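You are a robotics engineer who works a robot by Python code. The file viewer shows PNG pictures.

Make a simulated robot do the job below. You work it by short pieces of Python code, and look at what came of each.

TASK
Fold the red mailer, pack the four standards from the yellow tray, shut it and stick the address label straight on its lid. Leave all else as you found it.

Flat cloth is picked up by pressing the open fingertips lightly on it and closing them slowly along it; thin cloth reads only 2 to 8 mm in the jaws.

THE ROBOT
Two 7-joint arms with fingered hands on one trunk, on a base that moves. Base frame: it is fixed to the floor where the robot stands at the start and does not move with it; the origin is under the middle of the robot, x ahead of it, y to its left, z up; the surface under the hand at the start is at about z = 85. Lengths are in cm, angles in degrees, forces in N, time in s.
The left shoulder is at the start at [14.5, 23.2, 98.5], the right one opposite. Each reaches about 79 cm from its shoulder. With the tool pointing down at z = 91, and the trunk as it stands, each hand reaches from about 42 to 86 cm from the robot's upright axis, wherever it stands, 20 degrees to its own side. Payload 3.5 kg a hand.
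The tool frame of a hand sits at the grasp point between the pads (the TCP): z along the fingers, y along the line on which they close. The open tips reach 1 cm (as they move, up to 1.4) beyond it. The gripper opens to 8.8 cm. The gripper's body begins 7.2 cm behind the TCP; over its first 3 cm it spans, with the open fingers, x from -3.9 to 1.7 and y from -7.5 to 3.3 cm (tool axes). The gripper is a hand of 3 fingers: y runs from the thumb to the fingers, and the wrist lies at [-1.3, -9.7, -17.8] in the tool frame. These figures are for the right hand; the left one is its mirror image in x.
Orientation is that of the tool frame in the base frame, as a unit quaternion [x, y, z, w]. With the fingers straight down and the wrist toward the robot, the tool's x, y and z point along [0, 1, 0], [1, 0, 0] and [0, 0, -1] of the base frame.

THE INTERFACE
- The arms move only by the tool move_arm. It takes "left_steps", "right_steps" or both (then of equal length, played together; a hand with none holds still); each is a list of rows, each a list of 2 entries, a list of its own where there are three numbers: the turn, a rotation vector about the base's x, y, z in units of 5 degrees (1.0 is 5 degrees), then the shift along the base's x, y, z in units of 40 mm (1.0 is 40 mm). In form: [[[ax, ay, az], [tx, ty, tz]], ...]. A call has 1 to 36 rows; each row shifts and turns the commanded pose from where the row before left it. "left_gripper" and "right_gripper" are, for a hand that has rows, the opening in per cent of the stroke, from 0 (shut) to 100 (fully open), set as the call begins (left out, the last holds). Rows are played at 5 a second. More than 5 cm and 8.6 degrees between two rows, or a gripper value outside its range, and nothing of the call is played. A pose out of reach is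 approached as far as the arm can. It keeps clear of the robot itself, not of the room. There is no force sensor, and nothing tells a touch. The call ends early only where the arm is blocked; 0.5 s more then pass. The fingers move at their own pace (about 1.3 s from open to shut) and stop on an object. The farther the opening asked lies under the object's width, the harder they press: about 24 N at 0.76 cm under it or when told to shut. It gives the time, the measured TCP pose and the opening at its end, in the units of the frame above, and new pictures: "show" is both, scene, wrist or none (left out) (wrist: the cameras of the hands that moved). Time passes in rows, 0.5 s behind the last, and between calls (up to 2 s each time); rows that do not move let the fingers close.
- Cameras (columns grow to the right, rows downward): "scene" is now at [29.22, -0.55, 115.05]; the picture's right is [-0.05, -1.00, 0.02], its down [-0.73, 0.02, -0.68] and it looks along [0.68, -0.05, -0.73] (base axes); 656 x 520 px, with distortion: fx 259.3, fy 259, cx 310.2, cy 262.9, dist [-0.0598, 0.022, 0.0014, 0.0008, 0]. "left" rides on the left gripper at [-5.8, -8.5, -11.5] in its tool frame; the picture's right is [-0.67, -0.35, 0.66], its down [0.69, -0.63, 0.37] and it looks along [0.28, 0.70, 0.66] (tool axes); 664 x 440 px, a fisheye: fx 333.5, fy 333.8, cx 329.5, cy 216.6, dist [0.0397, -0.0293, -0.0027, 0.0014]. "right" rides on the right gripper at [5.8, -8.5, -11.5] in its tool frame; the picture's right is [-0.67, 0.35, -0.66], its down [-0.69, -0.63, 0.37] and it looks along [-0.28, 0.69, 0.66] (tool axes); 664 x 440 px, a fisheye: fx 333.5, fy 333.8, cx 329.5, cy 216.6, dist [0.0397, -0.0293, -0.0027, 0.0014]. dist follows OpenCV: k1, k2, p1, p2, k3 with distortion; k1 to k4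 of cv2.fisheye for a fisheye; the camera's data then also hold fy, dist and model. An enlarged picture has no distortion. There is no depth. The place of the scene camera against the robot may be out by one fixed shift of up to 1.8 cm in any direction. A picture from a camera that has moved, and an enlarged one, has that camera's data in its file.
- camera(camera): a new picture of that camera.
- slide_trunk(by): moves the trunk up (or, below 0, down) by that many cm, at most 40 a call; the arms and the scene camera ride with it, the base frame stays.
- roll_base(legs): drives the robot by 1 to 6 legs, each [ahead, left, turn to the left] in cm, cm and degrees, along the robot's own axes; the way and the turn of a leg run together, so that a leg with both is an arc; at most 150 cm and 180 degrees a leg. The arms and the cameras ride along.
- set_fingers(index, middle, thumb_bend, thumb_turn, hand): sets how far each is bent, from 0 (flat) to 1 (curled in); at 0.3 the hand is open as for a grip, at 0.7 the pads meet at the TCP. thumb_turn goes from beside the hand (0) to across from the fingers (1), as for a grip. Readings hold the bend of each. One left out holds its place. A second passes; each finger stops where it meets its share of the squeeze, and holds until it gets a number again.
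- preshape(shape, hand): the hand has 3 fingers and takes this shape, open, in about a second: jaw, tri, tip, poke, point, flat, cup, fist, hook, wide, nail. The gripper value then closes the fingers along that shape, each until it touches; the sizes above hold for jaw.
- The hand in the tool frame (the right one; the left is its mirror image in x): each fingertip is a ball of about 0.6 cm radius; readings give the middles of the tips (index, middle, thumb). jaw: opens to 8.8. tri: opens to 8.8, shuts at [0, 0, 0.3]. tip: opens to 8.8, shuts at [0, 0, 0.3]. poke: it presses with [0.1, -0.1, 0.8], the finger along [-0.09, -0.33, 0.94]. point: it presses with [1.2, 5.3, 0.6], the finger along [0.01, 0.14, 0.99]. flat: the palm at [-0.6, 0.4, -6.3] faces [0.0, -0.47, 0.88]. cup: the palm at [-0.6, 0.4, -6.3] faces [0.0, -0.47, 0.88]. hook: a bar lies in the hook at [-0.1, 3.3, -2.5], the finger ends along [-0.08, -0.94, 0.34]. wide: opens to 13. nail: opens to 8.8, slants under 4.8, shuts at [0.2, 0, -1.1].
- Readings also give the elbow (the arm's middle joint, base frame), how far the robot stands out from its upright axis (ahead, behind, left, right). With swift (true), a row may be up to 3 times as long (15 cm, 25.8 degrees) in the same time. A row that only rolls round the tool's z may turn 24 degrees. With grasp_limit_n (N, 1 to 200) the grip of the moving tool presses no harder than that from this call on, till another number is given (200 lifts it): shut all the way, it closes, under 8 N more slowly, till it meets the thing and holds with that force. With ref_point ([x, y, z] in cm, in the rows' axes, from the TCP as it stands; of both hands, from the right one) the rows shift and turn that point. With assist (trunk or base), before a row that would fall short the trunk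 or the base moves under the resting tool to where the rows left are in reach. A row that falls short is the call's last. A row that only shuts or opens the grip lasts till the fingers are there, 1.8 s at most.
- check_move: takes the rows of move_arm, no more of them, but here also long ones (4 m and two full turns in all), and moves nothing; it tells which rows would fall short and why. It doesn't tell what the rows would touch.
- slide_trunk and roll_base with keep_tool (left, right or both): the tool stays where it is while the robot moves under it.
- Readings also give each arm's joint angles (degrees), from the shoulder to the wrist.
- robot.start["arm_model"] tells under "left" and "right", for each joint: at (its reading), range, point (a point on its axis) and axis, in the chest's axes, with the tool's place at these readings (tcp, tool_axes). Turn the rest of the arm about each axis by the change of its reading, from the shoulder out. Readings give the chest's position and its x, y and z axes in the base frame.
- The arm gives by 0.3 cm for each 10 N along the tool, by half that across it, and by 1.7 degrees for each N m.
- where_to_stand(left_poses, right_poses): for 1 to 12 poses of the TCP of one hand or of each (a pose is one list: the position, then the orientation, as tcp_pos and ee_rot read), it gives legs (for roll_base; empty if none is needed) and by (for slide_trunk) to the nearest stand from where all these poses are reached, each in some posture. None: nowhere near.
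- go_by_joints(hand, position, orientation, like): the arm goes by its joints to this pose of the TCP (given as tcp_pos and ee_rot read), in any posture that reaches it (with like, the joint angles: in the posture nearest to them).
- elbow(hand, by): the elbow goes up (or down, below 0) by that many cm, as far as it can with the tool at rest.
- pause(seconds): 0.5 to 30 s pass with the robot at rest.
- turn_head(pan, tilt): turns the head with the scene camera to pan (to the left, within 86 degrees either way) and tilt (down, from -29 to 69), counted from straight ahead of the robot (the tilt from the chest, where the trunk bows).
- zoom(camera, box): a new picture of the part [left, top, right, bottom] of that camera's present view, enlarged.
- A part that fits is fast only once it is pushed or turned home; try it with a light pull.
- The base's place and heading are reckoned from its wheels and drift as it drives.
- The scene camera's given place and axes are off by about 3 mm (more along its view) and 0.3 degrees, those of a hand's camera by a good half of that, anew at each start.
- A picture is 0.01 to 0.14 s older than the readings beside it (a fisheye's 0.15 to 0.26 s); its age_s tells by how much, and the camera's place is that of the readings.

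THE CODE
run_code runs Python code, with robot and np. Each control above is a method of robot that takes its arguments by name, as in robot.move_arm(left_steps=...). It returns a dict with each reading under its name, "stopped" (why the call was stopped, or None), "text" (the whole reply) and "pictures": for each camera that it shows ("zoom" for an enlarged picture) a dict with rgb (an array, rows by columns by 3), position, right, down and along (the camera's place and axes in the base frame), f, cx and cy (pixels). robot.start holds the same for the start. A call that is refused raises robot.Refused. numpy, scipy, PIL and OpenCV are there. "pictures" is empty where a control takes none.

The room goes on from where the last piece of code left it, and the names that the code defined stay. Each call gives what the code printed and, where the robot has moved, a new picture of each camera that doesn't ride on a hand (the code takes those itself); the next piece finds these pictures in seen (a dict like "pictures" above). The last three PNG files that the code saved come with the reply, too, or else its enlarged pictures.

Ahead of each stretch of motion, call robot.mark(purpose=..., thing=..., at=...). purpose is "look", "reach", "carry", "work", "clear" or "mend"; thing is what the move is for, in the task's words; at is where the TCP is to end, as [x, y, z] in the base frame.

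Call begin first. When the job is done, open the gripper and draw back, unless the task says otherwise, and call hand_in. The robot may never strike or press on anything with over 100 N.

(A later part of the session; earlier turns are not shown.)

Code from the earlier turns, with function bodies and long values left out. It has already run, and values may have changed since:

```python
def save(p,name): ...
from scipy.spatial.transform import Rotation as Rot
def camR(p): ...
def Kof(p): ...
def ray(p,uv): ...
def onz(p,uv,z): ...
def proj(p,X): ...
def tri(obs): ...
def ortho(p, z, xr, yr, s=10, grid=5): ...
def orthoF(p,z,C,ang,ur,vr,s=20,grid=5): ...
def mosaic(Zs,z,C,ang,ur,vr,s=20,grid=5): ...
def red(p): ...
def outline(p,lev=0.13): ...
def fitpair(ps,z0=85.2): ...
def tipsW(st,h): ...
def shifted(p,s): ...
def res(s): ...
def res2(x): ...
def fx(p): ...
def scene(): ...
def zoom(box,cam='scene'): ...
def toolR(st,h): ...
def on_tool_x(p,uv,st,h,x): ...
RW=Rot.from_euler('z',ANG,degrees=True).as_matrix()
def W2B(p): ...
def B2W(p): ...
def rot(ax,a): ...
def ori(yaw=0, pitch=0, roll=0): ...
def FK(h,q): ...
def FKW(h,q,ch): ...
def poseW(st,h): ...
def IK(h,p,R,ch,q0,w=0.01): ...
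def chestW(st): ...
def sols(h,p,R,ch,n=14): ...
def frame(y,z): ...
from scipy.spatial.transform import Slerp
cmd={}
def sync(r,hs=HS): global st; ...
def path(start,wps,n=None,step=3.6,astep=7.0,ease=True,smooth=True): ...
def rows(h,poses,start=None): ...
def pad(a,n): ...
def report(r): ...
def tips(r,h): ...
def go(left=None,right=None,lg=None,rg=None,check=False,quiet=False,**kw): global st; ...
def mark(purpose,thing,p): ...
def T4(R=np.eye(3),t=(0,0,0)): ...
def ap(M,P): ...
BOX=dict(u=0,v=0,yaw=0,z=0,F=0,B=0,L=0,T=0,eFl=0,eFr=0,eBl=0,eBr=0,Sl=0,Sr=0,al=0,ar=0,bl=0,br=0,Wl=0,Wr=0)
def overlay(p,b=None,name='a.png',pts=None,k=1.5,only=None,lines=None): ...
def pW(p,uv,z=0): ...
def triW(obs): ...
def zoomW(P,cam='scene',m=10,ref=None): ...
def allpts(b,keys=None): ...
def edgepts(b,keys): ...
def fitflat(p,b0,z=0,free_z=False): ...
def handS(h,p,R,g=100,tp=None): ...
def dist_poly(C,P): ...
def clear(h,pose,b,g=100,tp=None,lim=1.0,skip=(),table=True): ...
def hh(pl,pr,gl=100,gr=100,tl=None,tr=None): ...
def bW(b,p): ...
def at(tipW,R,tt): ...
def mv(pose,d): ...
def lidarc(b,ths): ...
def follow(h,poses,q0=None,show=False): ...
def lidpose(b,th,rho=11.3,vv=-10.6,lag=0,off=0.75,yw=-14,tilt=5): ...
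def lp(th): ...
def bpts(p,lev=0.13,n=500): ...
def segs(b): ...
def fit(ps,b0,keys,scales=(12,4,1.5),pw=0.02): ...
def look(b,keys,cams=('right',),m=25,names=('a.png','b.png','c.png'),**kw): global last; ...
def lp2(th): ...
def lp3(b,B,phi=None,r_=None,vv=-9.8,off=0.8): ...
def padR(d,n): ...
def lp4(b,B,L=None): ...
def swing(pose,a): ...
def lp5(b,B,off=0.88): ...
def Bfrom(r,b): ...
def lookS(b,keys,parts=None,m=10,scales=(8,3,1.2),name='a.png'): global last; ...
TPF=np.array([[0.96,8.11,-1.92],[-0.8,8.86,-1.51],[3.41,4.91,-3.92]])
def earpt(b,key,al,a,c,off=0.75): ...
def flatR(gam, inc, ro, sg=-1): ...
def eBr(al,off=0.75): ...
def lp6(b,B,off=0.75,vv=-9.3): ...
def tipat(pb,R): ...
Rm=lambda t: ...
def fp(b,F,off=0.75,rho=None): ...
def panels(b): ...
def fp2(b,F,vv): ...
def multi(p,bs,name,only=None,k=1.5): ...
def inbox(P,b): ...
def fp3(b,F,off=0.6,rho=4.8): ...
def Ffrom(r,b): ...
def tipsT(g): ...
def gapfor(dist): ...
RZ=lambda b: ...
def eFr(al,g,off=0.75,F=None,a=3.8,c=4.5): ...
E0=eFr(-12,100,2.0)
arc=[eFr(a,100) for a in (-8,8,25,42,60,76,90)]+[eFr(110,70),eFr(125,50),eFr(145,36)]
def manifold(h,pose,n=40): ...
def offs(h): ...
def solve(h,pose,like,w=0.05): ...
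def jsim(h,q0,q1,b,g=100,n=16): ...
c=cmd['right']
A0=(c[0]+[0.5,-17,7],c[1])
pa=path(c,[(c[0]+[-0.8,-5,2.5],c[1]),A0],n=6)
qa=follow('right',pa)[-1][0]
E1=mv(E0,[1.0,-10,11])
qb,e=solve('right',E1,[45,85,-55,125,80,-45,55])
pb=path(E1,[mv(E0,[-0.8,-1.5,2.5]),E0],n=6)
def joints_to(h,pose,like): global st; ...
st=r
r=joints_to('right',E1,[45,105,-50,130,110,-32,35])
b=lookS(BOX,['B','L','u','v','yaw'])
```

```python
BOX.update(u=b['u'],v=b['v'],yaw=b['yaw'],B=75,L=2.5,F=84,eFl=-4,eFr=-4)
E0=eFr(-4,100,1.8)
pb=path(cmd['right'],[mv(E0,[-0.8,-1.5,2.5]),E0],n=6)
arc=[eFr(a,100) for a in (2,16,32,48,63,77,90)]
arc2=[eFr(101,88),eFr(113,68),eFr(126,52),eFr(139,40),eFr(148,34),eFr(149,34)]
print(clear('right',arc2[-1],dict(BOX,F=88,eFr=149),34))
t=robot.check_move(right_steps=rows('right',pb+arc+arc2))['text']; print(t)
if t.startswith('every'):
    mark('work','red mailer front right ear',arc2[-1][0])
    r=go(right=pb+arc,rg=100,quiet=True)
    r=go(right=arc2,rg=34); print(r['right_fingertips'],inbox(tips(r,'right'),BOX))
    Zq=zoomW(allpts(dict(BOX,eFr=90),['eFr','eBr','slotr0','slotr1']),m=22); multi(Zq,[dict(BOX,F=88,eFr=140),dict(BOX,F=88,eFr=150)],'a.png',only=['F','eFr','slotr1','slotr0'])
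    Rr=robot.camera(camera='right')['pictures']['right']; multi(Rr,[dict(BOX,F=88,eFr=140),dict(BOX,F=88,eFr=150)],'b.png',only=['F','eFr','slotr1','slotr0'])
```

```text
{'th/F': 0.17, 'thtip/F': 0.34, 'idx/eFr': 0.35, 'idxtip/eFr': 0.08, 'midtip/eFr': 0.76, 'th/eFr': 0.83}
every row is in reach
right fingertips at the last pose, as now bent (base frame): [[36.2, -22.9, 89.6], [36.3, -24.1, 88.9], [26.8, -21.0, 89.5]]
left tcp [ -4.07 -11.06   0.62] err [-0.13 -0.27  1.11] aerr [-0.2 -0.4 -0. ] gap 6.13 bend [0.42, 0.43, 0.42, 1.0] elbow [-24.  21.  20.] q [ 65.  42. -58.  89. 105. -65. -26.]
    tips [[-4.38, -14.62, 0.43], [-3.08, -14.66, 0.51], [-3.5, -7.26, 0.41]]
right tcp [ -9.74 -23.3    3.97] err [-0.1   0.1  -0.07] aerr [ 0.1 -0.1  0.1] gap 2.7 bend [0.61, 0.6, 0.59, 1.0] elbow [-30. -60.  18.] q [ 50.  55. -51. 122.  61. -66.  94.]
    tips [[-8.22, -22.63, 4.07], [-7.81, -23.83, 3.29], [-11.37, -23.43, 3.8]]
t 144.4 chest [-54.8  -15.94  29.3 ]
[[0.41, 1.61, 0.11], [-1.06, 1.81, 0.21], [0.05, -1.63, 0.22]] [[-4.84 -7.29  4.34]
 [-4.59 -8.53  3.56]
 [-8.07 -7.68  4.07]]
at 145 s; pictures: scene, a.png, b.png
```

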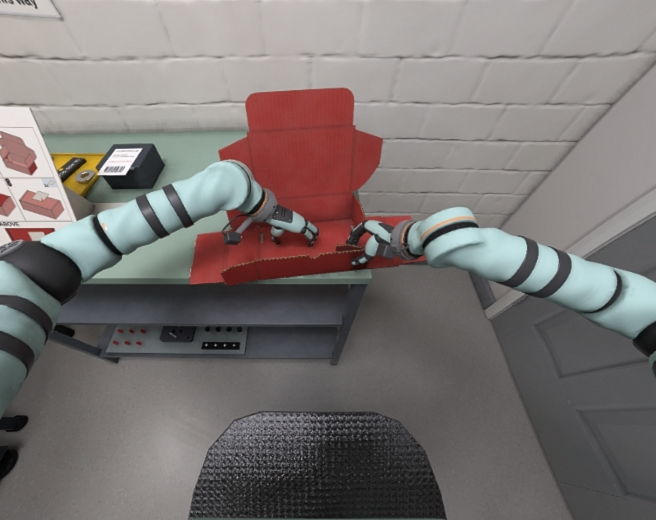

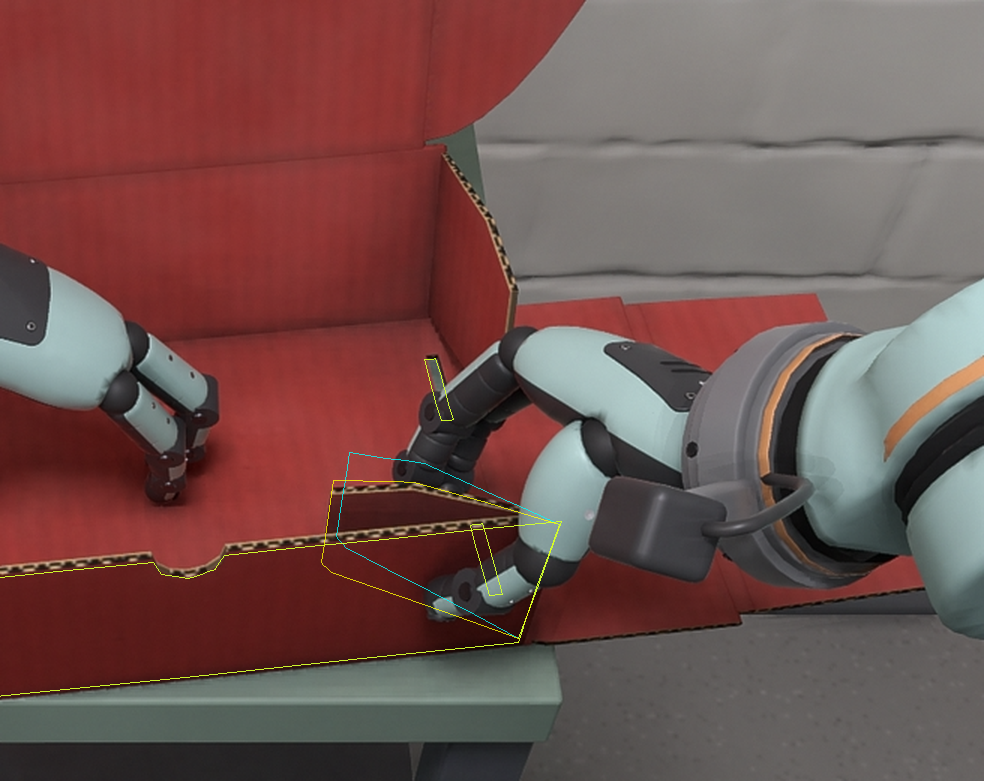

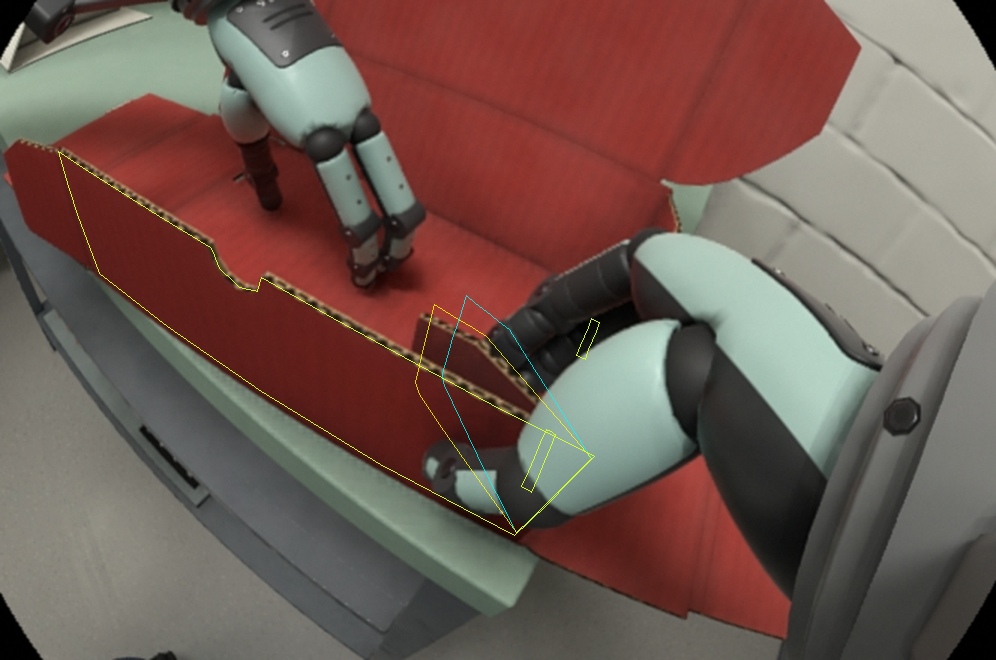

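```python
RH=RZ(BOX)@ori(24,0,55)
def hp(u,v,z,R=RH): return at(bW(BOX,[u,v,z]),R,[-0.2,4.95,.25])
rel=[eFr(146,40),eFr(135,70),eFr(118,100),eFr(100,100),eFr(88,100,1.6)]
Rm2=Slerp([0,1],Rot.from_matrix([rel[-1][1],RH]))(0.6).as_matrix()
hook=path(rel[-1],[hp(4,-14.3,5,Rm2),hp(10.6,-13.2,4.8),hp(10.3,-9.9,4.7)],n=8)+[hp(9.2,-9.9,4.8),hp(8.1,-9.9,4.9),hp(7.9,-9.9,4.9),hp(8.8,-10.2,4.9),hp(9.8,-13,4.9)]
bb=dict(BOX,eFr=86)
print([clear('right',p,bb,100,lim=0.7) for p in hook[:8]]); print([clear('right',p,dict(bb,B=B),100,lim=0.7) for p,B in zip(hook[8:],(80,90,91,84,80))])
go(right=rel+hook,check=True)
```

```text
[{}, {}, {}, {}, {}, {}, {}, {'idx/B': 0.54, 'idxtip/B': 0.64, 'idx/L': 0.69, 'idx/eBr': 0.54, 'idx/Wr': 0.16, 'palm/Wr': 0.34}]
[{'idx/B': 0.03, 'idxtip/B': 0.05, 'mid/B': 0.5, 'midtip/B': 0.6, 'idx/L': 0.35, 'idx/eBr': 0.04, 'mid/eBr': 0.51, 'idx/Wr': -0.05, 'palm/Wr': 0.4}, {'idx/B': -0.03, 'idxtip/B': -0.09, 'mid/B': 0.26, 'midtip/B': 0.26, 'idx/L': 0.46, 'idx/eBr': 0.09, 'mid/eBr': 0.28, 'midtip/eBr': 0.6, 'idx/Wr': 0.3, 'palm/Wr': 0.53}, {'idx/B': -0.13, 'idxtip/B': -0.2, 'mid/B': 0.14, 'midtip/B': 0.13, 'idx/L': 0.41, 'idx/eBr': 0.0, 'mid/eBr': 0.17, 'midtip/eBr': 0.51, 'idx/Wr': 0.26, 'palm/Wr': 0.52}, {'idx/B': 0.05, 'idxtip/B': 0.03, 'mid/B': 0.47, 'midtip/B': 0.5, 'idx/L': 0.53, 'idx/eBr': 0.11, 'mid/eBr': 0.47, 'midtip/eBr': 0.63, 'idx/Wr': 0.23, 'palm/Wr': 0.63}, {}]
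18 rows: every row is in reach
right fingertips at the last pose, as now bent (base frame): [[42.5, -31.6, 90.7], [42.6, -32.4, 89.5], [39.3, -32.4, 90.4]]
at 145 s; pictures: scene
```

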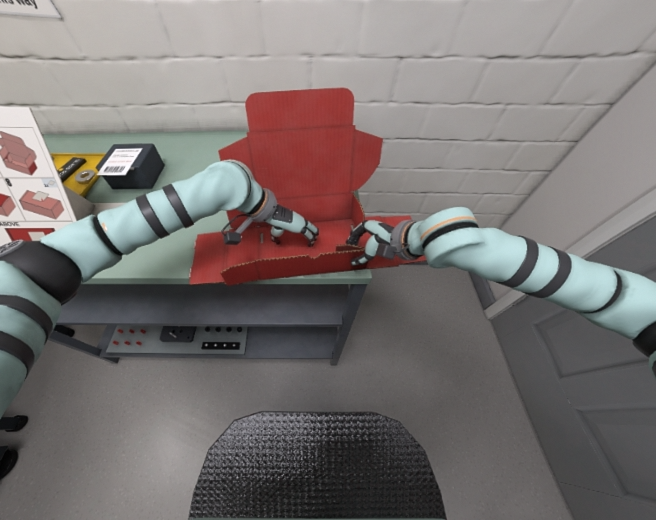

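```python
RH=RZ(BOX)@ori(24,0,66)
def hp(u,v,z,R=RH): return at(bW(BOX,[u,v,z]),R,[-0.2,4.95,.25])
Rm2=Slerp([0,1],Rot.from_matrix([rel[-1][1],RH]))(0.6).as_matrix()
hook=path(rel[-1],[hp(4,-14.3,4.8,Rm2),hp(10.5,-13.2,4.3),hp(10.2,-9.9,4.2)],n=9)+[hp(9.1,-9.9,4.3),hp(8.1,-9.9,4.4),hp(7.9,-9.9,4.4),hp(8.8,-10.2,4.4),hp(9.7,-13,4.4)]
print([clear('right',p,bb,100,lim=0.7) for p in hook[:9]]); print([{k:v for k,v in clear('right',p,dict(bb,B=B),100,lim=0.7).items() if k[-2:]!='/B'} for p,B in zip(hook[9:],(80,90,91,84,80))])
def sidept(b,sg,u,x,z): return bW(b,[u,sg*(11.48-x),z])
def sideR(b,sg,yaw,pitch): return RZ(b)@ori(-sg*yaw,pitch)
def fing(b,sg,x,z,yaw,pitch,g=100,u=0.0):
    t=tipsT(g)[:2].mean(0)*[-sg,1,1]; return at(sidept(b,sg,u,x,z),sideR(b,sg,yaw,pitch),t)
A0=fing(BOX,-1,-12.9,-2.0,62,56); Apre=fing(BOX,-1,-17.0,-1.2,62,56,u=-1.5)
Rm3=lambda t: Slerp([0,1],Rot.from_matrix([RH,A0[1]]))(t).as_matrix()
toA=path(hook[-1],[hp(8,-19,7.5,Rm3(.25)),hp(1,-28.3,4,Rm3(.8)),Apre,A0],n=13)
print([clear('right',p,bb,100,lim=0.9) for p in toA])
print([x[0].round() for x in follow('right',rel+hook+toA)[2::4]])
go(right=rel+hook+toA,check=True)
```

```text
[{}, {}, {}, {}, {}, {}, {}, {}, {}]
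[{'idx/eBr': 0.19, 'mid/eBr': 0.53}, {'idx/eBr': 0.2, 'mid/eBr': 0.27, 'midtip/eBr': 0.65}, {'idx/eBr': 0.11, 'mid/eBr': 0.14, 'midtip/eBr': 0.56}, {'idx/eBr': 0.23, 'mid/eBr': 0.51, 'midtip/eBr': 0.69}, {}]
[{}, {}, {}, {}, {}, {}, {}, {}, {}, {}, {}, {}, {'idx/br': 0.19, 'mid/br': 0.78}]
[array([ 47.,  62., -49., 123.,  67., -58.,  84.]), array([ 45.,  66., -45., 110.,  98., -45.,  45.]), array([ 52.,  44., -35.,  64., 140., -73.,  14.]), array([ 55.,  35., -34.,  54., 145., -77.,  12.]), array([ 57.,  36., -33.,  46., 148., -84.,  10.]), array([ 47.,  43., -21.,  57., 149., -84., -11.]), array([ 36.,  42.,  -6.,  54., 155., -94., -43.]), array([  34.,   32.,    2.,   38.,  159., -107.,  -75.])]
32 rows: every row is in reach
right fingertips at the last pose, as now bent (base frame): [[31.6, -40.7, 80.6], [32.7, -41.7, 80.6], [30.6, -42.4, 77.9]]
at 145 s; pictures: scene
```

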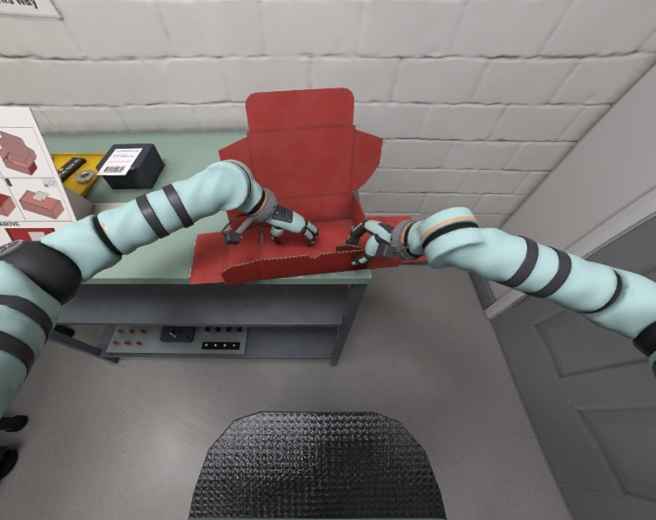

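```python
r=robot.pause(seconds=2); st=r; print(r['right_fingertips'],r['right_bend'],r['right_finger_gap'])
c=cmd['right']; vb=RZ(BOX)@np.array([0,1,0.]); ub=RZ(BOX)@np.array([1,0,0.])
o1=(c[0]-vb*6.6-ub*0.6,c[1])
hook=path(c,[o1,hp(4,-14.4,4.8,Rm2),hp(10.5,-13.2,4.3),hp(10.2,-9.9,4.2)],n=11)+[hp(9.1,-9.9,4.3),hp(8.1,-9.9,4.4),hp(7.9,-9.9,4.4),hp(8.8,-10.2,4.4),hp(9.7,-13,4.4)]
print([clear('right',p,bb,100,lim=0.7) for p in hook[:11]])
t=robot.check_move(right_steps=rows('right',[c]+hook+toA))['text']; print(t)
if t.startswith('every'):
    mark('work','red mailer back wall',hp(7.9,-9.9,4.4)[0])
    r=go(right=[c]+hook,rg=100,quiet=True)
    mark('reach','red mailer right side wall',A0[0])
    r=go(right=toA)
    b=lookS(dict(BOX,B=80,L=1,eFr=86),['B','L','u','v','yaw'])
    Zq=zoomW(allpts(dict(BOX,eFr=90),['eFr','eBr','slotr0','slotr1']),m=22); multi(Zq,[dict(b,F=84,eFr=86)],'b.png',only=['F','eFr','eBr','B','slotr1','slotr0'])
    Rr=robot.camera(camera='right')['pictures']['right']; overlay(Rr,b,'c.png')
```

```text
[[0.37, 1.69, 0.29], [-0.98, 1.52, 0.28], [0.02, -1.81, 0.25]] [0.61, 0.62, 0.61, 1.0] 2.05
[{'idx/eFr': 0.19, 'mid/eFr': -0.68, 'midtip/eFr': 0.33}, {}, {}, {}, {}, {}, {}, {}, {}, {}, {}]
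every row is in reach
right fingertips at the last pose, as now bent (base frame): [[31.7, -40.7, 80.6], [32.6, -41.8, 80.4], [30.6, -42.4, 77.7]]
left tcp [ -4.07 -11.07   0.62] err [-0.13 -0.28  1.11] aerr [-0.2 -0.4 -0. ] gap 6.14 bend [0.42, 0.43, 0.42, 1.0] elbow [-24.  21.  19.] q [ 65.  42. -58.  89. 106. -65. -26.]
    tips [[-4.37, -14.63, 0.43], [-3.08, -14.67, 0.51], [-3.5, -7.27, 0.41]]
right tcp [ -2.44 -41.61  -6.11] err [0.05 0.07 0.13] aerr [ 0.1 -0.1  0. ] gap 8.23 bend [0.3, 0.3, 0.35, 0.97] elbow [-34. -51.   6.] q [  34.   25.   16.   42.  145. -109.  -70.]
    tips [[-1.8, -38.6, -2.05], [-0.47, -39.02, -2.17], [-3.37, -44.15, -10.28]]
t 158.6 chest [-54.8  -15.98  29.22]
fit {'B': 80.66, 'L': 0.13, 'u': -4.28, 'v': -14.88, 'yaw': 8.0} med px 1.71
at 159 s; pictures: scene, a.png, b.png, c.png
```

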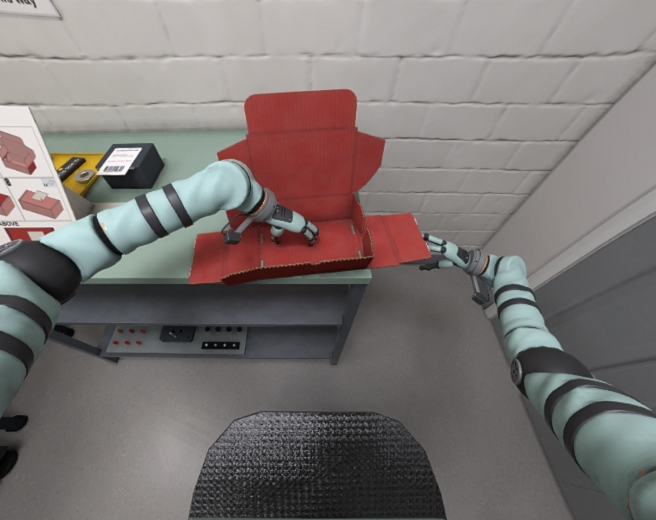

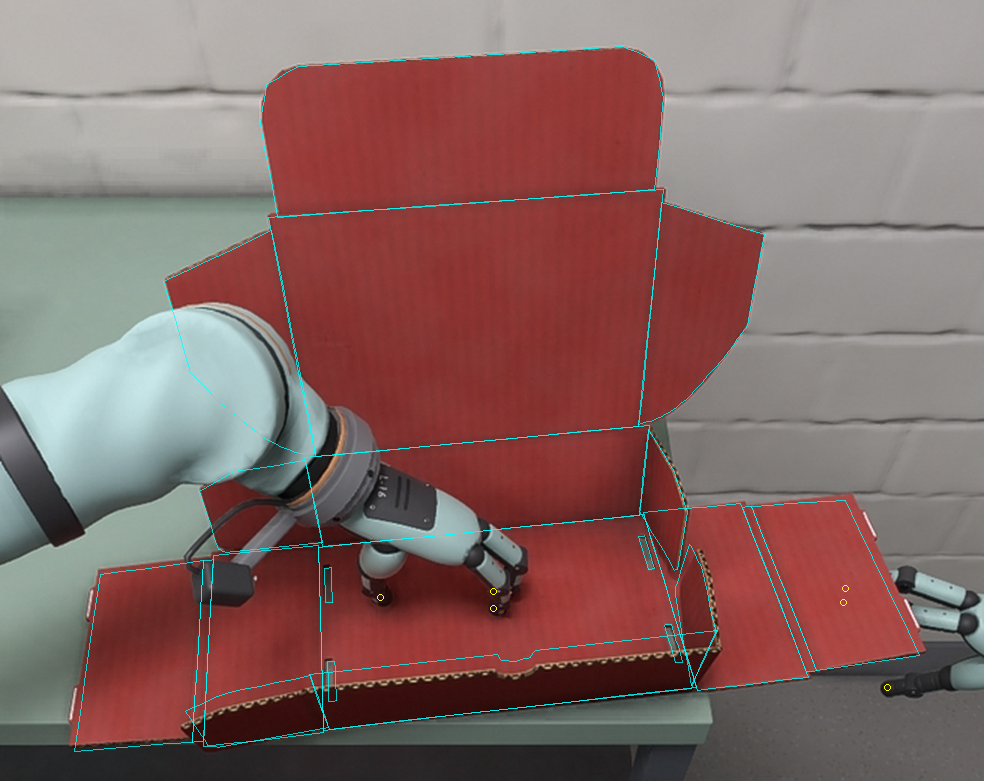

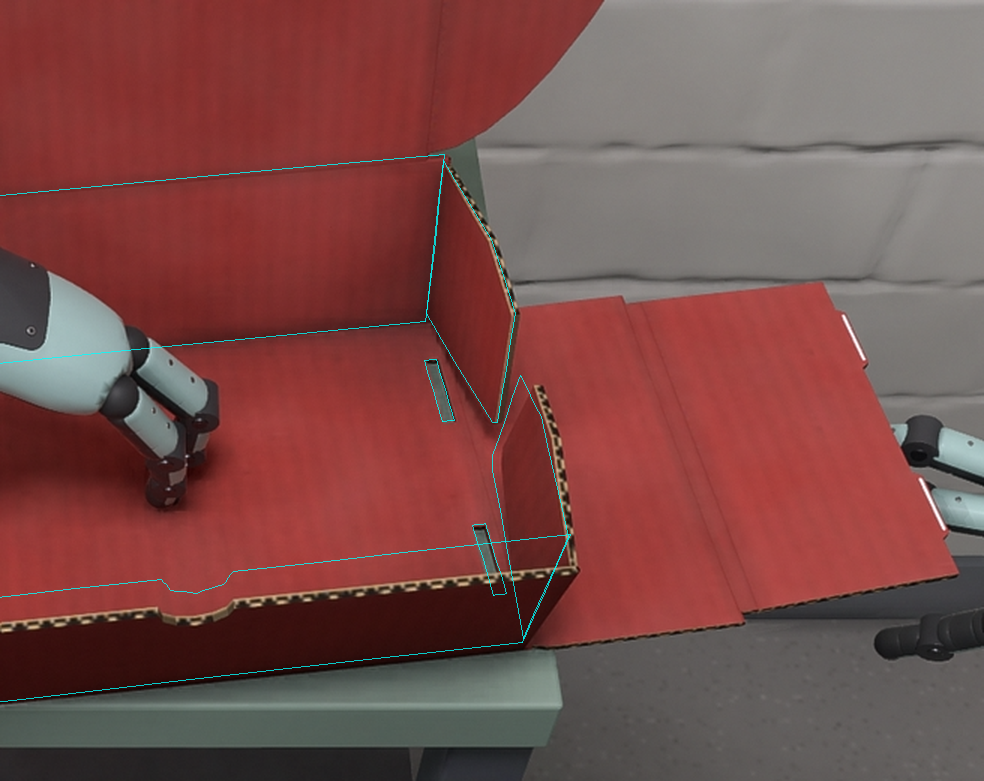

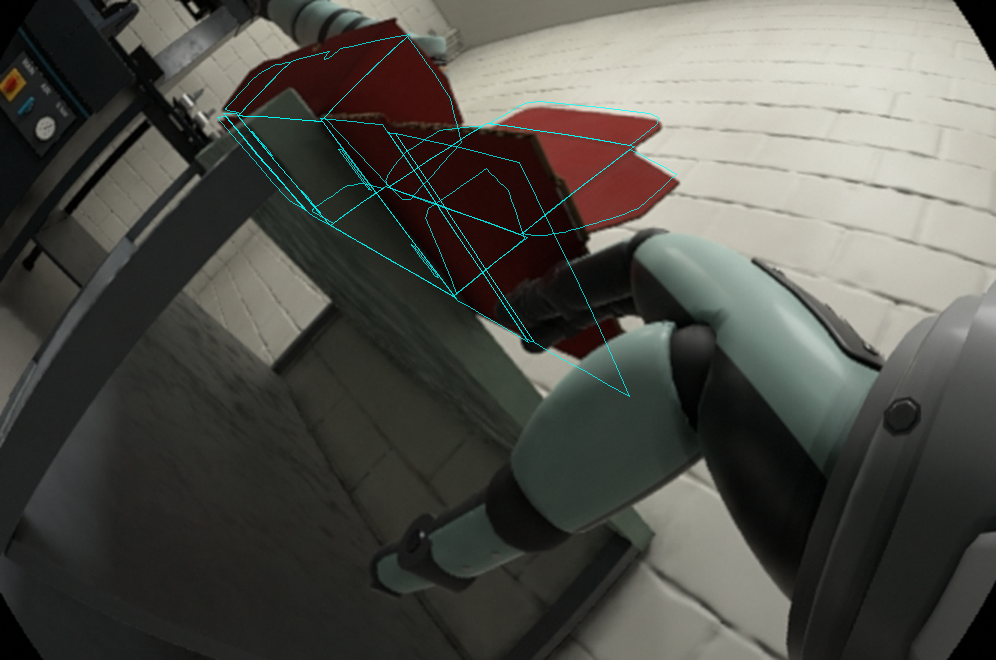

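```python
BOX=dict(b,F=74,eFr=84)
b=look(BOX,['u','v','yaw','B','F','eFr','eBr','Sr'],cams=('right','left'))
```

```text
fit {'u': -4.36, 'v': -14.91, 'yaw': 7.64, 'B': 79.2, 'F': 75.87, 'eFr': 86.99, 'eBr': 84.86, 'Sr': 2.8} med px 2.29
at 159 s; pictures: a.png, b.png, c.png
```

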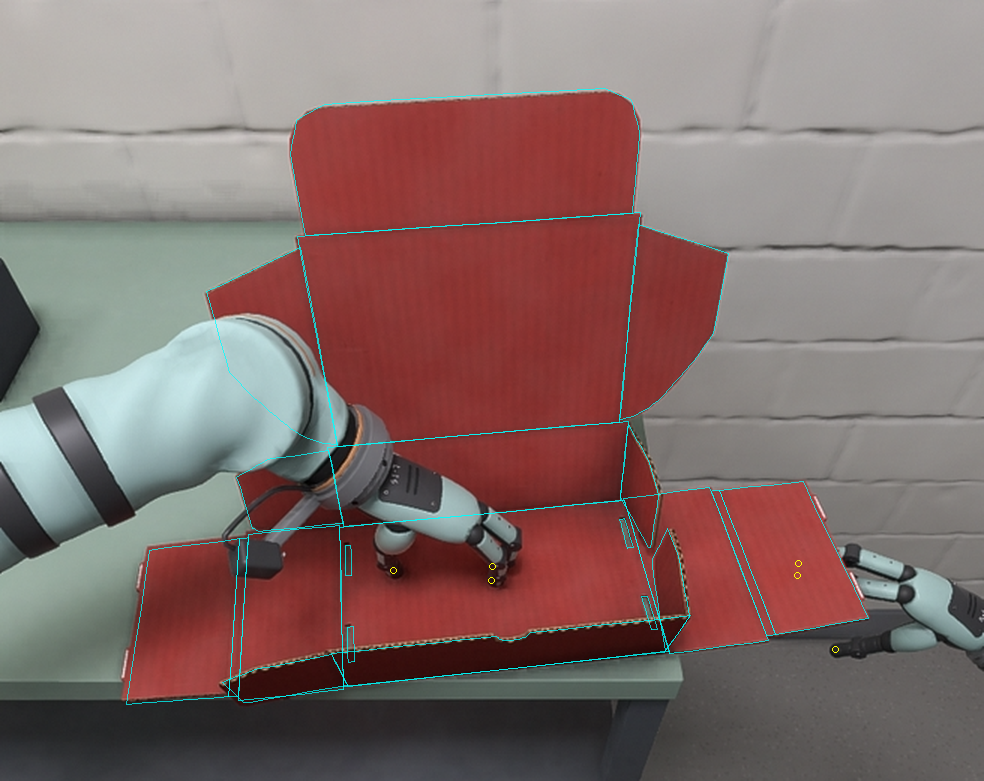

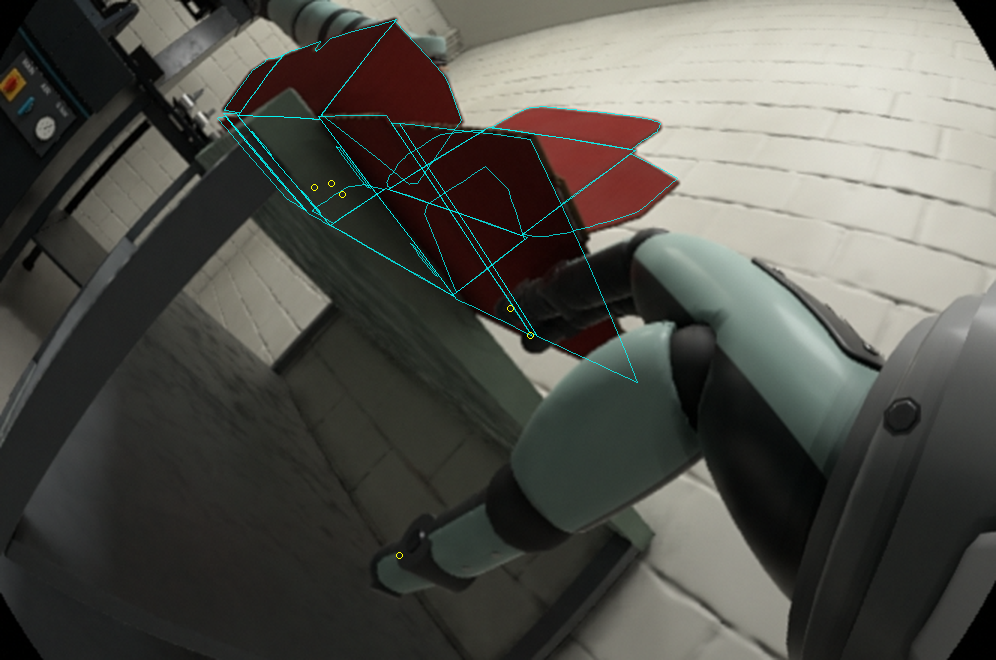

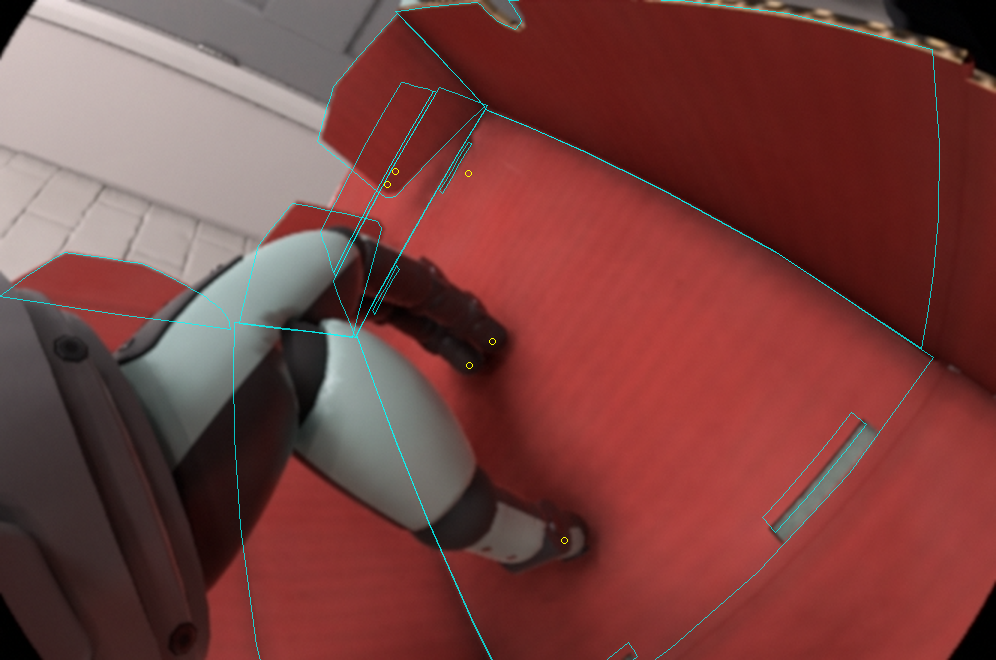

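```python
BOX=dict(b,u=-4.33,v=-14.88,yaw=7.7,B=80,F=75.5,eFr=85,eBr=84,Sr=3,L=0.3)
def wallF(b,F,v,s,off=0.75):
    a=np.radians(F); return bW(b,[-7.35-s*np.cos(a)-off*np.sin(a),v,s*np.sin(a)-off*np.cos(a)])
tm=tipsT(100)[1]
for yaw,pitch in ((62,56),(50,56),(40,56),(50,45),(40,45),(55,35)):
    R=sideR(BOX,-1,yaw,pitch); P=at(wallF(BOX,90,-8.5,5.8),R,tm)
    q,e=solve('right',P,st['right_joint angles'])
    print(yaw,pitch,clear('right',P,dict(BOX,F=90),lim=2),q.round(),round(e,2),hh(poseW(st,'left'),P,70)[0])
print(cmd['right'][0], tips(st,'right'), inbox(tips(st,'right'),BOX))
print(robot.start['arm_model']['right'])
```

```text
62 56 {'idx/F': 1.62, 'idxtip/F': 1.36, 'mid/F': 0.31, 'midtip/F': 0.08, 'mid/eFr': 1.06, 'thtip/table': 1.67} [  9.   7.   9. 104. 121. -88. -49.] 0.01 10.1
50 56 {'idx/F': 1.56, 'idxtip/F': 1.21, 'mid/F': 0.42, 'midtip/F': 0.08, 'mid/eFr': 1.45} [  2.  -6.  13. 113. 108. -85. -50.] 0.01 10.1
40 56 {'idx/F': 1.46, 'idxtip/F': 1.04, 'mid/F': 0.49, 'midtip/F': 0.08, 'mid/eFr': 1.72} [ -2. -18.  16. 118.  98. -83. -53.] 0.01 10.1
50 45 {'idx/F': 1.53, 'idxtip/F': 1.21, 'mid/F': 0.39, 'midtip/F': 0.08, 'mid/eFr': 1.44} [  4.  -4.  13. 120.  97. -91. -35.] 0.01 10.1
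40 45 {'idx/F': 1.42, 'idxtip/F': 1.04, 'mid/F': 0.46, 'midtip/F': 0.08, 'mid/eFr': 1.72} [ -0. -18.  15. 126.  86. -91. -38.] 0.02 10.1
55 35 {'idx/F': 1.53, 'idxtip/F': 1.28, 'mid/F': 0.32, 'midtip/F': 0.08, 'mid/eFr': 1.29} [ 10.   5.   9. 121.  97. -98. -21.] 0.01 10.1
[ -2.49 -41.67  -6.24] [[ -1.8  -38.6   -2.05]
 [ -0.47 -39.02  -2.17]
 [ -3.37 -44.15 -10.28]] [[ -0.67 -23.85  -1.78]
 [  0.59 -24.44  -1.9 ]
 [ -2.97 -29.13 -10.01]]
{'at': [152.5, 77.75, -64.85, 117.31, -120.57, 134.08, -153.29], 'range': [[-66.0, 170.0], [-23.0, 147.0], [-147.0, 147.0], [2.0, 144.0], [-164.0, 164.0], [-164.0, 164.0], [-172.0, 172.0]], 'point': [[3.57, -17.33, 0.0], [4.47, -22.96, 3.59], [6.5, -29.32, 9.69], [11.18, -42.15, 26.0], [10.66, -34.49, 31.74], [8.39, -16.31, 38.23], [13.1, -16.3, 35.4]], 'axis': [[-0.0011, -0.9554, 0.2952], [0.8888, -0.1362, -0.4375], [0.2243, -0.7034, 0.6745], [-0.9744, -0.1732, 0.1434], [-0.1171, 0.9353, 0.3339], [0.2275, 0.7742, -0.5907], [0.857, 0.0011, -0.5153]], 'slides': [False, False, False, False, False, False, False], 'tcp': [24.03, -15.02, 25.37], 'tool_axes': [[-0.0008, 1.0, 0.0008], [0.9273, 0.0004, 0.3743], [0.3743, 0.001, -0.9273]]}
at 159 s; pictures: none, as the robot has not moved
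```

```python
def minclear(h,poses,b,g=100,skip=(),lim=1.2):
    out={}
    for i,P in enumerate(poses):
        for k,v in clear(h,P,b,g,lim=lim,skip=skip).items():
            if k not in out or v<out[k][0]: out[k]=(v,i)
    return out
R1=sideR(BOX,-1,50,54); R2=sideR(BOX,-1,56,56)
w1=at(bW(BOX,[-7.5,-24.0,-2.3]),sideR(BOX,-1,60,56),tm)
w2=at(bW(BOX,[-11.0,-19.5,0.8]),R2,tm)
w3=at(bW(BOX,[-11.3,-12.5,4.8]),R1,tm)
w4=at(wallF(BOX,77,-8.5,5.8),R1,tm)
w5=at(wallF(BOX,90.5,-8.5,5.8),R1,tm)
P1=path(cmd['right'],[w1,w2,w3,w4],step=3.8); P1+=path(w4,[w5],n=2)+[w5]
print(len(P1),minclear('right',P1[:-3],dict(BOX,Sr=0)))
A0=fing(BOX,-1,-12.9,-1.7,62,57,u=-1.5)
w6=at(wallF(BOX,74,-9.0,5.8),R1,tm)
P2=path(w5,[w6,w3,w2,w1,A0],step=3.8)
print(len(P2),minclear('right',P2,dict(BOX,Sr=0,F=83)))
for q,e in follow('right',P1+P2)[::3]: print(q.round(),round(e,2))
go(right=P1+P2,check=True)
```

```text
12 {'idx/br': (0.28, 0), 'mid/br': (0.86, 0), 'mid/F': (0.2, 8), 'midtip/F': (-0.07, 8), 'idxtip/F': (1.02, 8), 'mid/eFr': (1.18, 8)}
9 {'midtip/F': (0.96, 0), 'mid/br': (0.53, 8), 'idx/br': (-0.02, 8), 'idxtip/br': (1.03, 8), 'midtip/br': (1.03, 8)}
[  29.   24.   16.   50.  145. -108.  -68.] 0.0
[  7.  18.  18.  84. 141. -99. -61.] 0.0
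[ -3.   5.  14. 114. 117. -83. -51.] 0.0
[  1.  -1.   9. 115. 107. -80. -49.] 0.0
[ -1.  -1.  10. 115. 108. -80. -49.] 0.0
[  1.  12.  18.  99. 132. -92. -56.] 0.0
[  19.   22.   19.   65.  145. -107.  -64.] 0.0
21 rows: every row is in reach
right fingertips at the last pose, as now bent (base frame): [[31.5, -39.1, 83.7], [32.6, -40.0, 83.6], [28.1, -43.5, 75.3]]
at 159 s; pictures: scene
```

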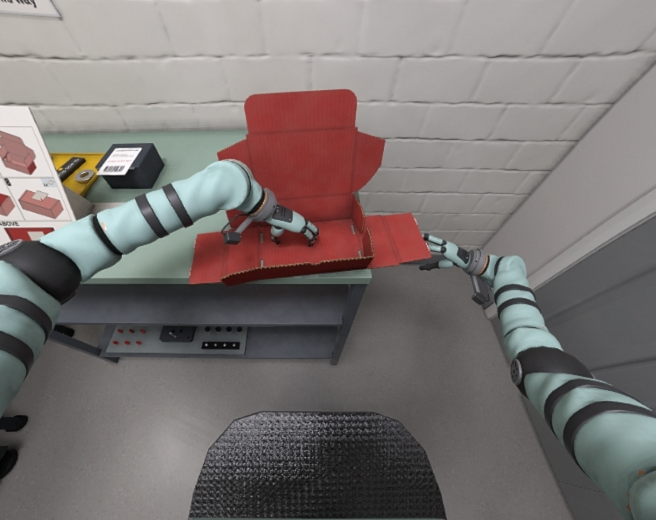

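```python
mark('mend','front wall of the red mailer',w5[0])
r=go(right=P1+[w5])
b=lookS(dict(BOX,F=90,Sr=0),['u','v','yaw','F','B'],parts=['F','eFr','eBr','base','Sr','br'],name='a.png')
```

```text
left tcp [ -4.08 -11.04   0.62] err [-0.14 -0.26  1.11] aerr [-0.2 -0.4 -0. ] gap 6.14 bend [0.42, 0.43, 0.42, 1.0] elbow [-24.  21.  19.] q [ 65.  42. -58.  88. 106. -65. -26.]
    tips [[-4.34, -14.71, 0.3], [-3.09, -14.64, 0.51], [-3.51, -7.24, 0.41]]
right tcp [-13.72 -26.35   1.69] err [-0.09  0.19  0.02] aerr [ 0.  -0.2  0.1] gap 8.14 bend [0.3, 0.3, 0.35, 0.97] elbow [-51. -46.  -1.] q [  1.  12.  -0. 114. 109. -62. -55.]
    tips [[-12.42, -23.41, 5.64], [-11.21, -24.09, 5.52], [-15.21, -28.78, -2.38]]
t 161.6 chest [-54.9  -15.98  29.3 ]
fit {'u': -4.38, 'v': -14.91, 'yaw': 7.91, 'F': 91.23, 'B': 80.13} med px 1.83
at 162 s; pictures: scene, a.png
```

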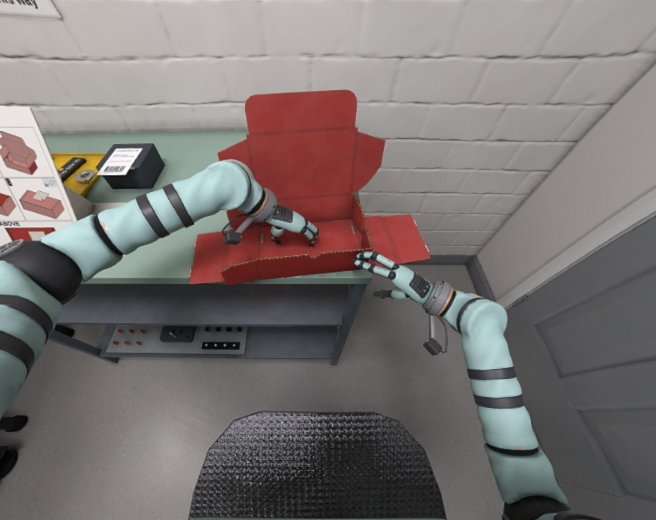

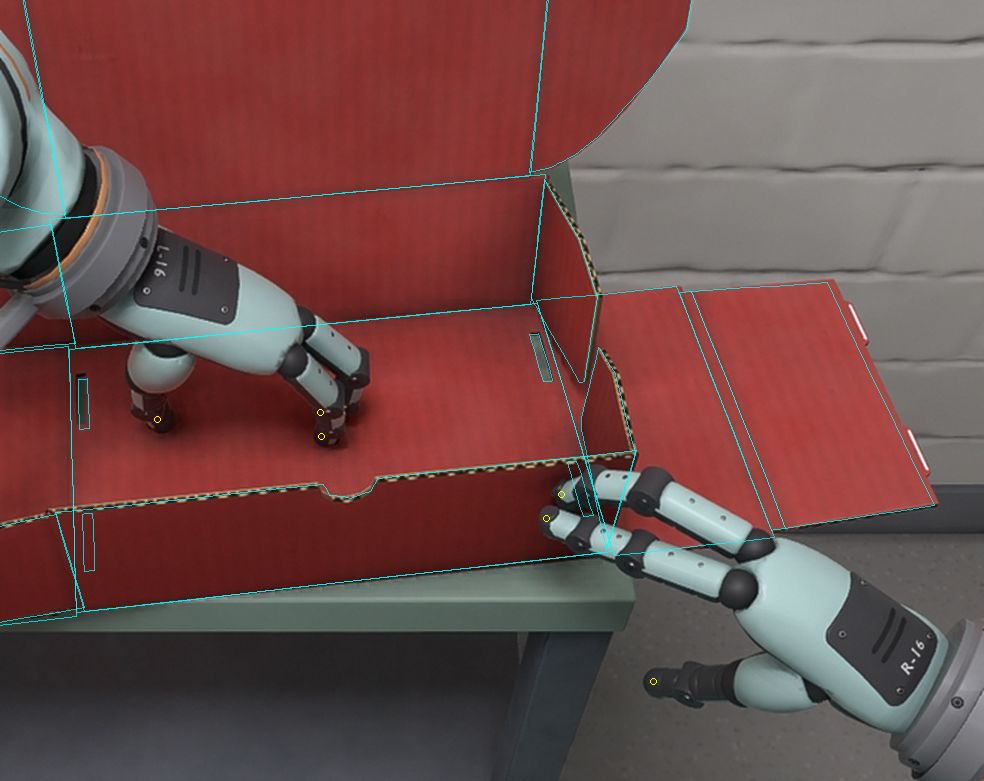

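```python
def flap2(S,a,bb,s,off=0.75):
    d=lambda t: np.array([-np.cos(np.radians(t)),np.sin(np.radians(t))]); n=lambda t: np.array([-np.sin(np.radians(t)),-np.cos(np.radians(t))])
    return 7.12*d(S)+0.65*d(S+a)+s*d(S+a+bb)+off*n(S+a+bb)
def two(b,sg,f,th,yaw,u=0.0):
    # finger centre f=(x,z), thumb centre th=(x,z) -> pose, gripper %
    f=np.array(f,float); th=np.array(th,float); d=f-th; pitch=np.degrees(np.arctan2(d[1],d[0]/np.sin(np.radians(yaw))))
    L=np.hypot(d[1],d[0]/np.sin(np.radians(yaw))); g=float(np.interp(L,[1.3,2.15,3.4,5.7,7.4,10],[0,13,34,50,70,100]))
    R=sideR(b,sg,yaw,pitch); m=(f+th)/2
    return at(sidept(b,sg,u,m[0],m[1]),R,[-0.1*(-sg),0,0.3]),g,pitch
BOX=dict(BOX,u=-4.36,v=-14.9,yaw=7.85,F=83,Sr=0)
lift=[]
for S,ps,s,yaw,pitch in ((0,0,5.0,62,57),(10,2,4.9,63,58),(22,4,4.6,65,59),(35,6,4.2,68,60),(48,8,3.8,72,61),(60,10,3.5,75,62),(72,12,3.3,78,62),(84,14,3.3,80,62),(89,28,3.5,80,62)):
    f=flap2(S,ps/2,ps/2,s); P=fing(BOX,-1,f[0],f[1],yaw,pitch,u=-1.0*(1-S/89)+0.3*S/89); lift.append(P)
    bb=dict(BOX,Sr=S,ar=ps/2,br=ps/2); th=inbox(P[0]+P[1]@tipsT(100)[2],BOX)
    print(S,ps,f.round(2),'thumb',(th[1]+11.48).round(1),th[2].round(1),clear('right',P,bb,lim=0.8),hh(poseW(st,'left'),P,70)[0])
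for q,e in follow('right',[A0]+lift,q0=[19,22,19,65,145,-107,-64]): print(q.round(),round(e,2))
roll=[]
for ps,s,tz in ((45,4.0,4.4),(60,4.2,4.4),(75,4.3,4.2),(90,4.4,4.0),(105,4.4,3.7),(120,4.4,3.4),(135,4.4,3.2),(150,4.4,3.0),(165,4.4,2.9),(180,4.4,2.8)):
    f=flap2(89.5,ps/2,ps/2,s); P,g,pitch=two(BOX,-1,f,(-0.8,tz),82); roll.append(P)
    bb=dict(BOX,Sr=89.5,ar=ps/2,br=ps/2,F=90 if ps>80 else 83,B=90 if ps>80 else 80,eFr=90,eBr=90)
    print(ps,f.round(2),'g',round(g),'pitch',round(pitch),clear('right',P,bb,g,lim=0.5),hh(poseW(st,'left'),P,70,g),'L:',clear('left',poseW(st,'left'),bb,70,lim=1.5,skip=('base',),table=False))
for q,e in follow('right',roll,q0=q): print(q.round(),round(e,2))
```

```text
0 0 [-12.77  -0.75] thumb -17.6 -9.0 {'idx/br': -0.64, 'idxtip/br': 0.08, 'mid/br': -0.43, 'midtip/br': 0.08} 22.9
10 2 [-12.6    1.65] thumb -17.3 -6.7 {'idx/br': -0.45, 'idxtip/br': 0.02, 'mid/br': 0.01, 'midtip/br': 0.14} 22.7
22 4 [-11.66   4.27] thumb -16.3 -4.2 {'idx/br': -0.01, 'idxtip/br': -0.04, 'mid/br': 0.3, 'midtip/br': 0.2} 21.8
35 6 [-10.01   6.67] thumb -14.6 -1.9 {'idx/br': 0.11, 'idxtip/br': -0.07, 'mid/br': 0.5, 'midtip/br': 0.23} 20.3
48 8 [-7.91  8.53] thumb -12.5 -0.1 {'idx/br': 0.26, 'idxtip/br': -0.07, 'mid/br': 0.64, 'midtip/br': 0.23} 18.6
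60 10 [-5.74  9.79] thumb -10.3 1.1 {'idx/br': 0.39, 'idxtip/br': -0.06, 'mid/br': 0.73, 'midtip/br': 0.22} 16.8
72 12 [-3.43 10.61] thumb -8.1 1.9 {'idx/br': 0.49, 'idxtip/br': -0.04, 'mid/br': 0.76, 'midtip/br': 0.2} 14.9
84 14 [-1.02 11.1 ] thumb -5.7 2.4 {'idx/br': 0.56, 'idxtip/br': -0.01, 'mid/br': 0.76, 'midtip/br': 0.17} 12.8
89 28 [ 0.94 11.21] thumb -3.7 2.5 {'idx/br': 0.56, 'idxtip/br': -0.0, 'mid/br': 0.73, 'midtip/br': 0.16} 10.9
[  32.   24.   18.   45.  145. -111.  -68.] 0.01
[  32.   24.   17.   47.  145. -111.  -66.] 0.0
[  32.   25.   17.   51.  146. -110.  -62.] 0.0
[  32.   25.   16.   56.  148. -109.  -58.] 0.0
[  33.   25.   14.   59.  149. -109.  -55.] 0.0
[  36.   24.   12.   60.  151. -111.  -52.] 0.0
[  37.   23.   10.   60.  152. -111.  -50.] 0.0
[  39.   22.    9.   61.  151. -111.  -49.] 0.0
[  40.   20.    7.   61.  150. -110.  -49.] 0.0
[  39.   18.    7.   64.  147. -107.  -49.] 0.0
45 [ 2.45 11.1 ] g 71 pitch 64 {'thtip/Sr': 0.19, 'idxtip/br': 0.03, 'midtip/br': 0.13} (np.float64(9.5), 'mid', 'idxtip') L: {}
60 [ 3.5  10.46] g 71 pitch 54 {'thtip/Sr': 0.18, 'idxtip/br': 0.04, 'midtip/br': 0.11} (np.float64(8.3), 'mid', 'idxtip') L: {}
75 [4.27 9.51] g 70 pitch 46 {'thtip/Sr': 0.18, 'idxtip/br': 0.06, 'midtip/br': 0.09} (np.float64(7.3), 'mid', 'idxtip') L: {}
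90 [4.79 8.37] g 67 pitch 38 {'th/Sr': 0.43, 'thtip/Sr': 0.17, 'idxtip/br': 0.07, 'midtip/br': 0.06} (np.float64(6.4), 'mid', 'idxtip') L: {}
105 [4.9  7.14] g 62 pitch 31 {'th/Sr': 0.36, 'thtip/Sr': 0.15, 'idxtip/br': 0.08, 'mid/br': 0.44, 'midtip/br': 0.02} (np.float64(6.0), 'mid', 'idxtip') L: {}
120 [4.7  5.94] g 55 pitch 25 {'th/Sr': 0.3, 'thtip/Sr': 0.13, 'idx/br': 0.47, 'idxtip/br': 0.08, 'mid/br': 0.36, 'midtip/br': -0.02} (np.float64(5.8), 'mid', 'idxtip') L: {}
135 [4.2  4.82] g 47 pitch 18 {'th/Sr': 0.32, 'thtip/Sr': 0.19, 'idxtip/br': 0.15, 'mid/br': 0.35, 'midtip/br': 0.02} (np.float64(6.1), 'mid', 'idxtip') L: {}
150 [3.44 3.88] g 41 pitch 12 {'th/Sr': 0.45, 'thtip/Sr': 0.36, 'idxtip/br': 0.34, 'mid/br': 0.46, 'midtip/br': 0.19} (np.float64(6.6), 'mid', 'idx') L: {}
165 [2.48 3.17] g 33 pitch 5 {'midtip/br': 0.36} (np.float64(6.9), 'mid', 'idx') L: {}
180 [1.38 2.73] g 14 pitch -2 {'midtip/eBr': 0.38, 'th/Sr': 0.32, 'thtip/Sr': 0.25, 'th/ar': 0.44, 'idx/br': 0.49, 'idxtip/br': 0.27, 'mid/br': 0.29, 'midtip/br': 0.11} (np.float64(7.4), 'mid', 'idx') L: {}
[  41.   16.    6.   63.  148. -107.  -49.] 0.0
[  41.   18.    3.   69.  140. -104.  -45.] 0.0
[  42.   19.   -0.   73.  133. -103.  -41.] 0.0
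[  43.   21.   -3.   76.  127. -102.  -37.] 0.0
[  44.   22.   -6.   78.  122. -102.  -34.] 0.0
[  45.   24.   -9.   79.  119. -103.  -30.] 0.0
[  47.   25.  -12.   80.  115. -104.  -27.] 0.0
[  49.   26.  -15.   80.  112. -105.  -23.] 0.0
[  51.   27.  -19.   81.  110. -108.  -19.] 0.0
[  53.   28.  -22.   81.  108. -110.  -15.] 0.0
at 162 s; pictures: none, as the robot has not moved
```

```python
w1=at(bW(BOX,[-7.5,-24.2,-2.7]),sideR(BOX,-1,60,56),tm)
A0=fing(BOX,-1,-12.8,-2.2,62,57,u=-1.8)
P2=path(cmd['right'],[w6,w3,w2,w1,A0],step=3.8)
mark('reach','right side wall of the red mailer',A0[0])
PL=path(A0,lift[:8],step=2.2)
print(len(P2),len(PL))
r=go(right=P2,quiet=True)
mark('work','right side wall of the red mailer',lift[7][0])
r=go(right=PL)
b=look(dict(BOX,Sr=82,ar=7,br=7),['u','v','yaw','F','B','Sr','br'],cams=('right','left'))
```

```text
9 11
left tcp [ -4.08 -11.07   0.62] err [-0.14 -0.29  1.11] aerr [-0.2 -0.4 -0. ] gap 6.14 bend [0.42, 0.43, 0.42, 1.0] elbow [-24.  21.  19.] q [ 65.  42. -58.  89. 105. -65. -26.]
    tips [[-4.44, -14.74, 0.36], [-3.09, -14.68, 0.51], [-3.67, -7.3, 0.45]]
right tcp [ -2.72 -29.77   6.59] err [0.01 0.01 0.01] aerr [ 0.2 -0.3 -0.2] gap 8.09 bend [0.32, 0.3, 0.35, 0.97] elbow [-31. -49.   7.] q [  40.   23.    2.   62.  153. -106.  -52.]
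    tips [[-3.19, -27.26, 10.68], [-1.7, -27.13, 10.85], [-2.78, -32.02, 2.16]]
t 167.6 chest [-54.7 -16.   29.1]
fit {'u': -4.48, 'v': -14.86, 'yaw': 7.43, 'F': 84.22, 'B': 77.88, 'Sr': 85.87, 'br': 1.68} med px 2.42
at 169 s; pictures: scene, a.png, b.png, c.png
```

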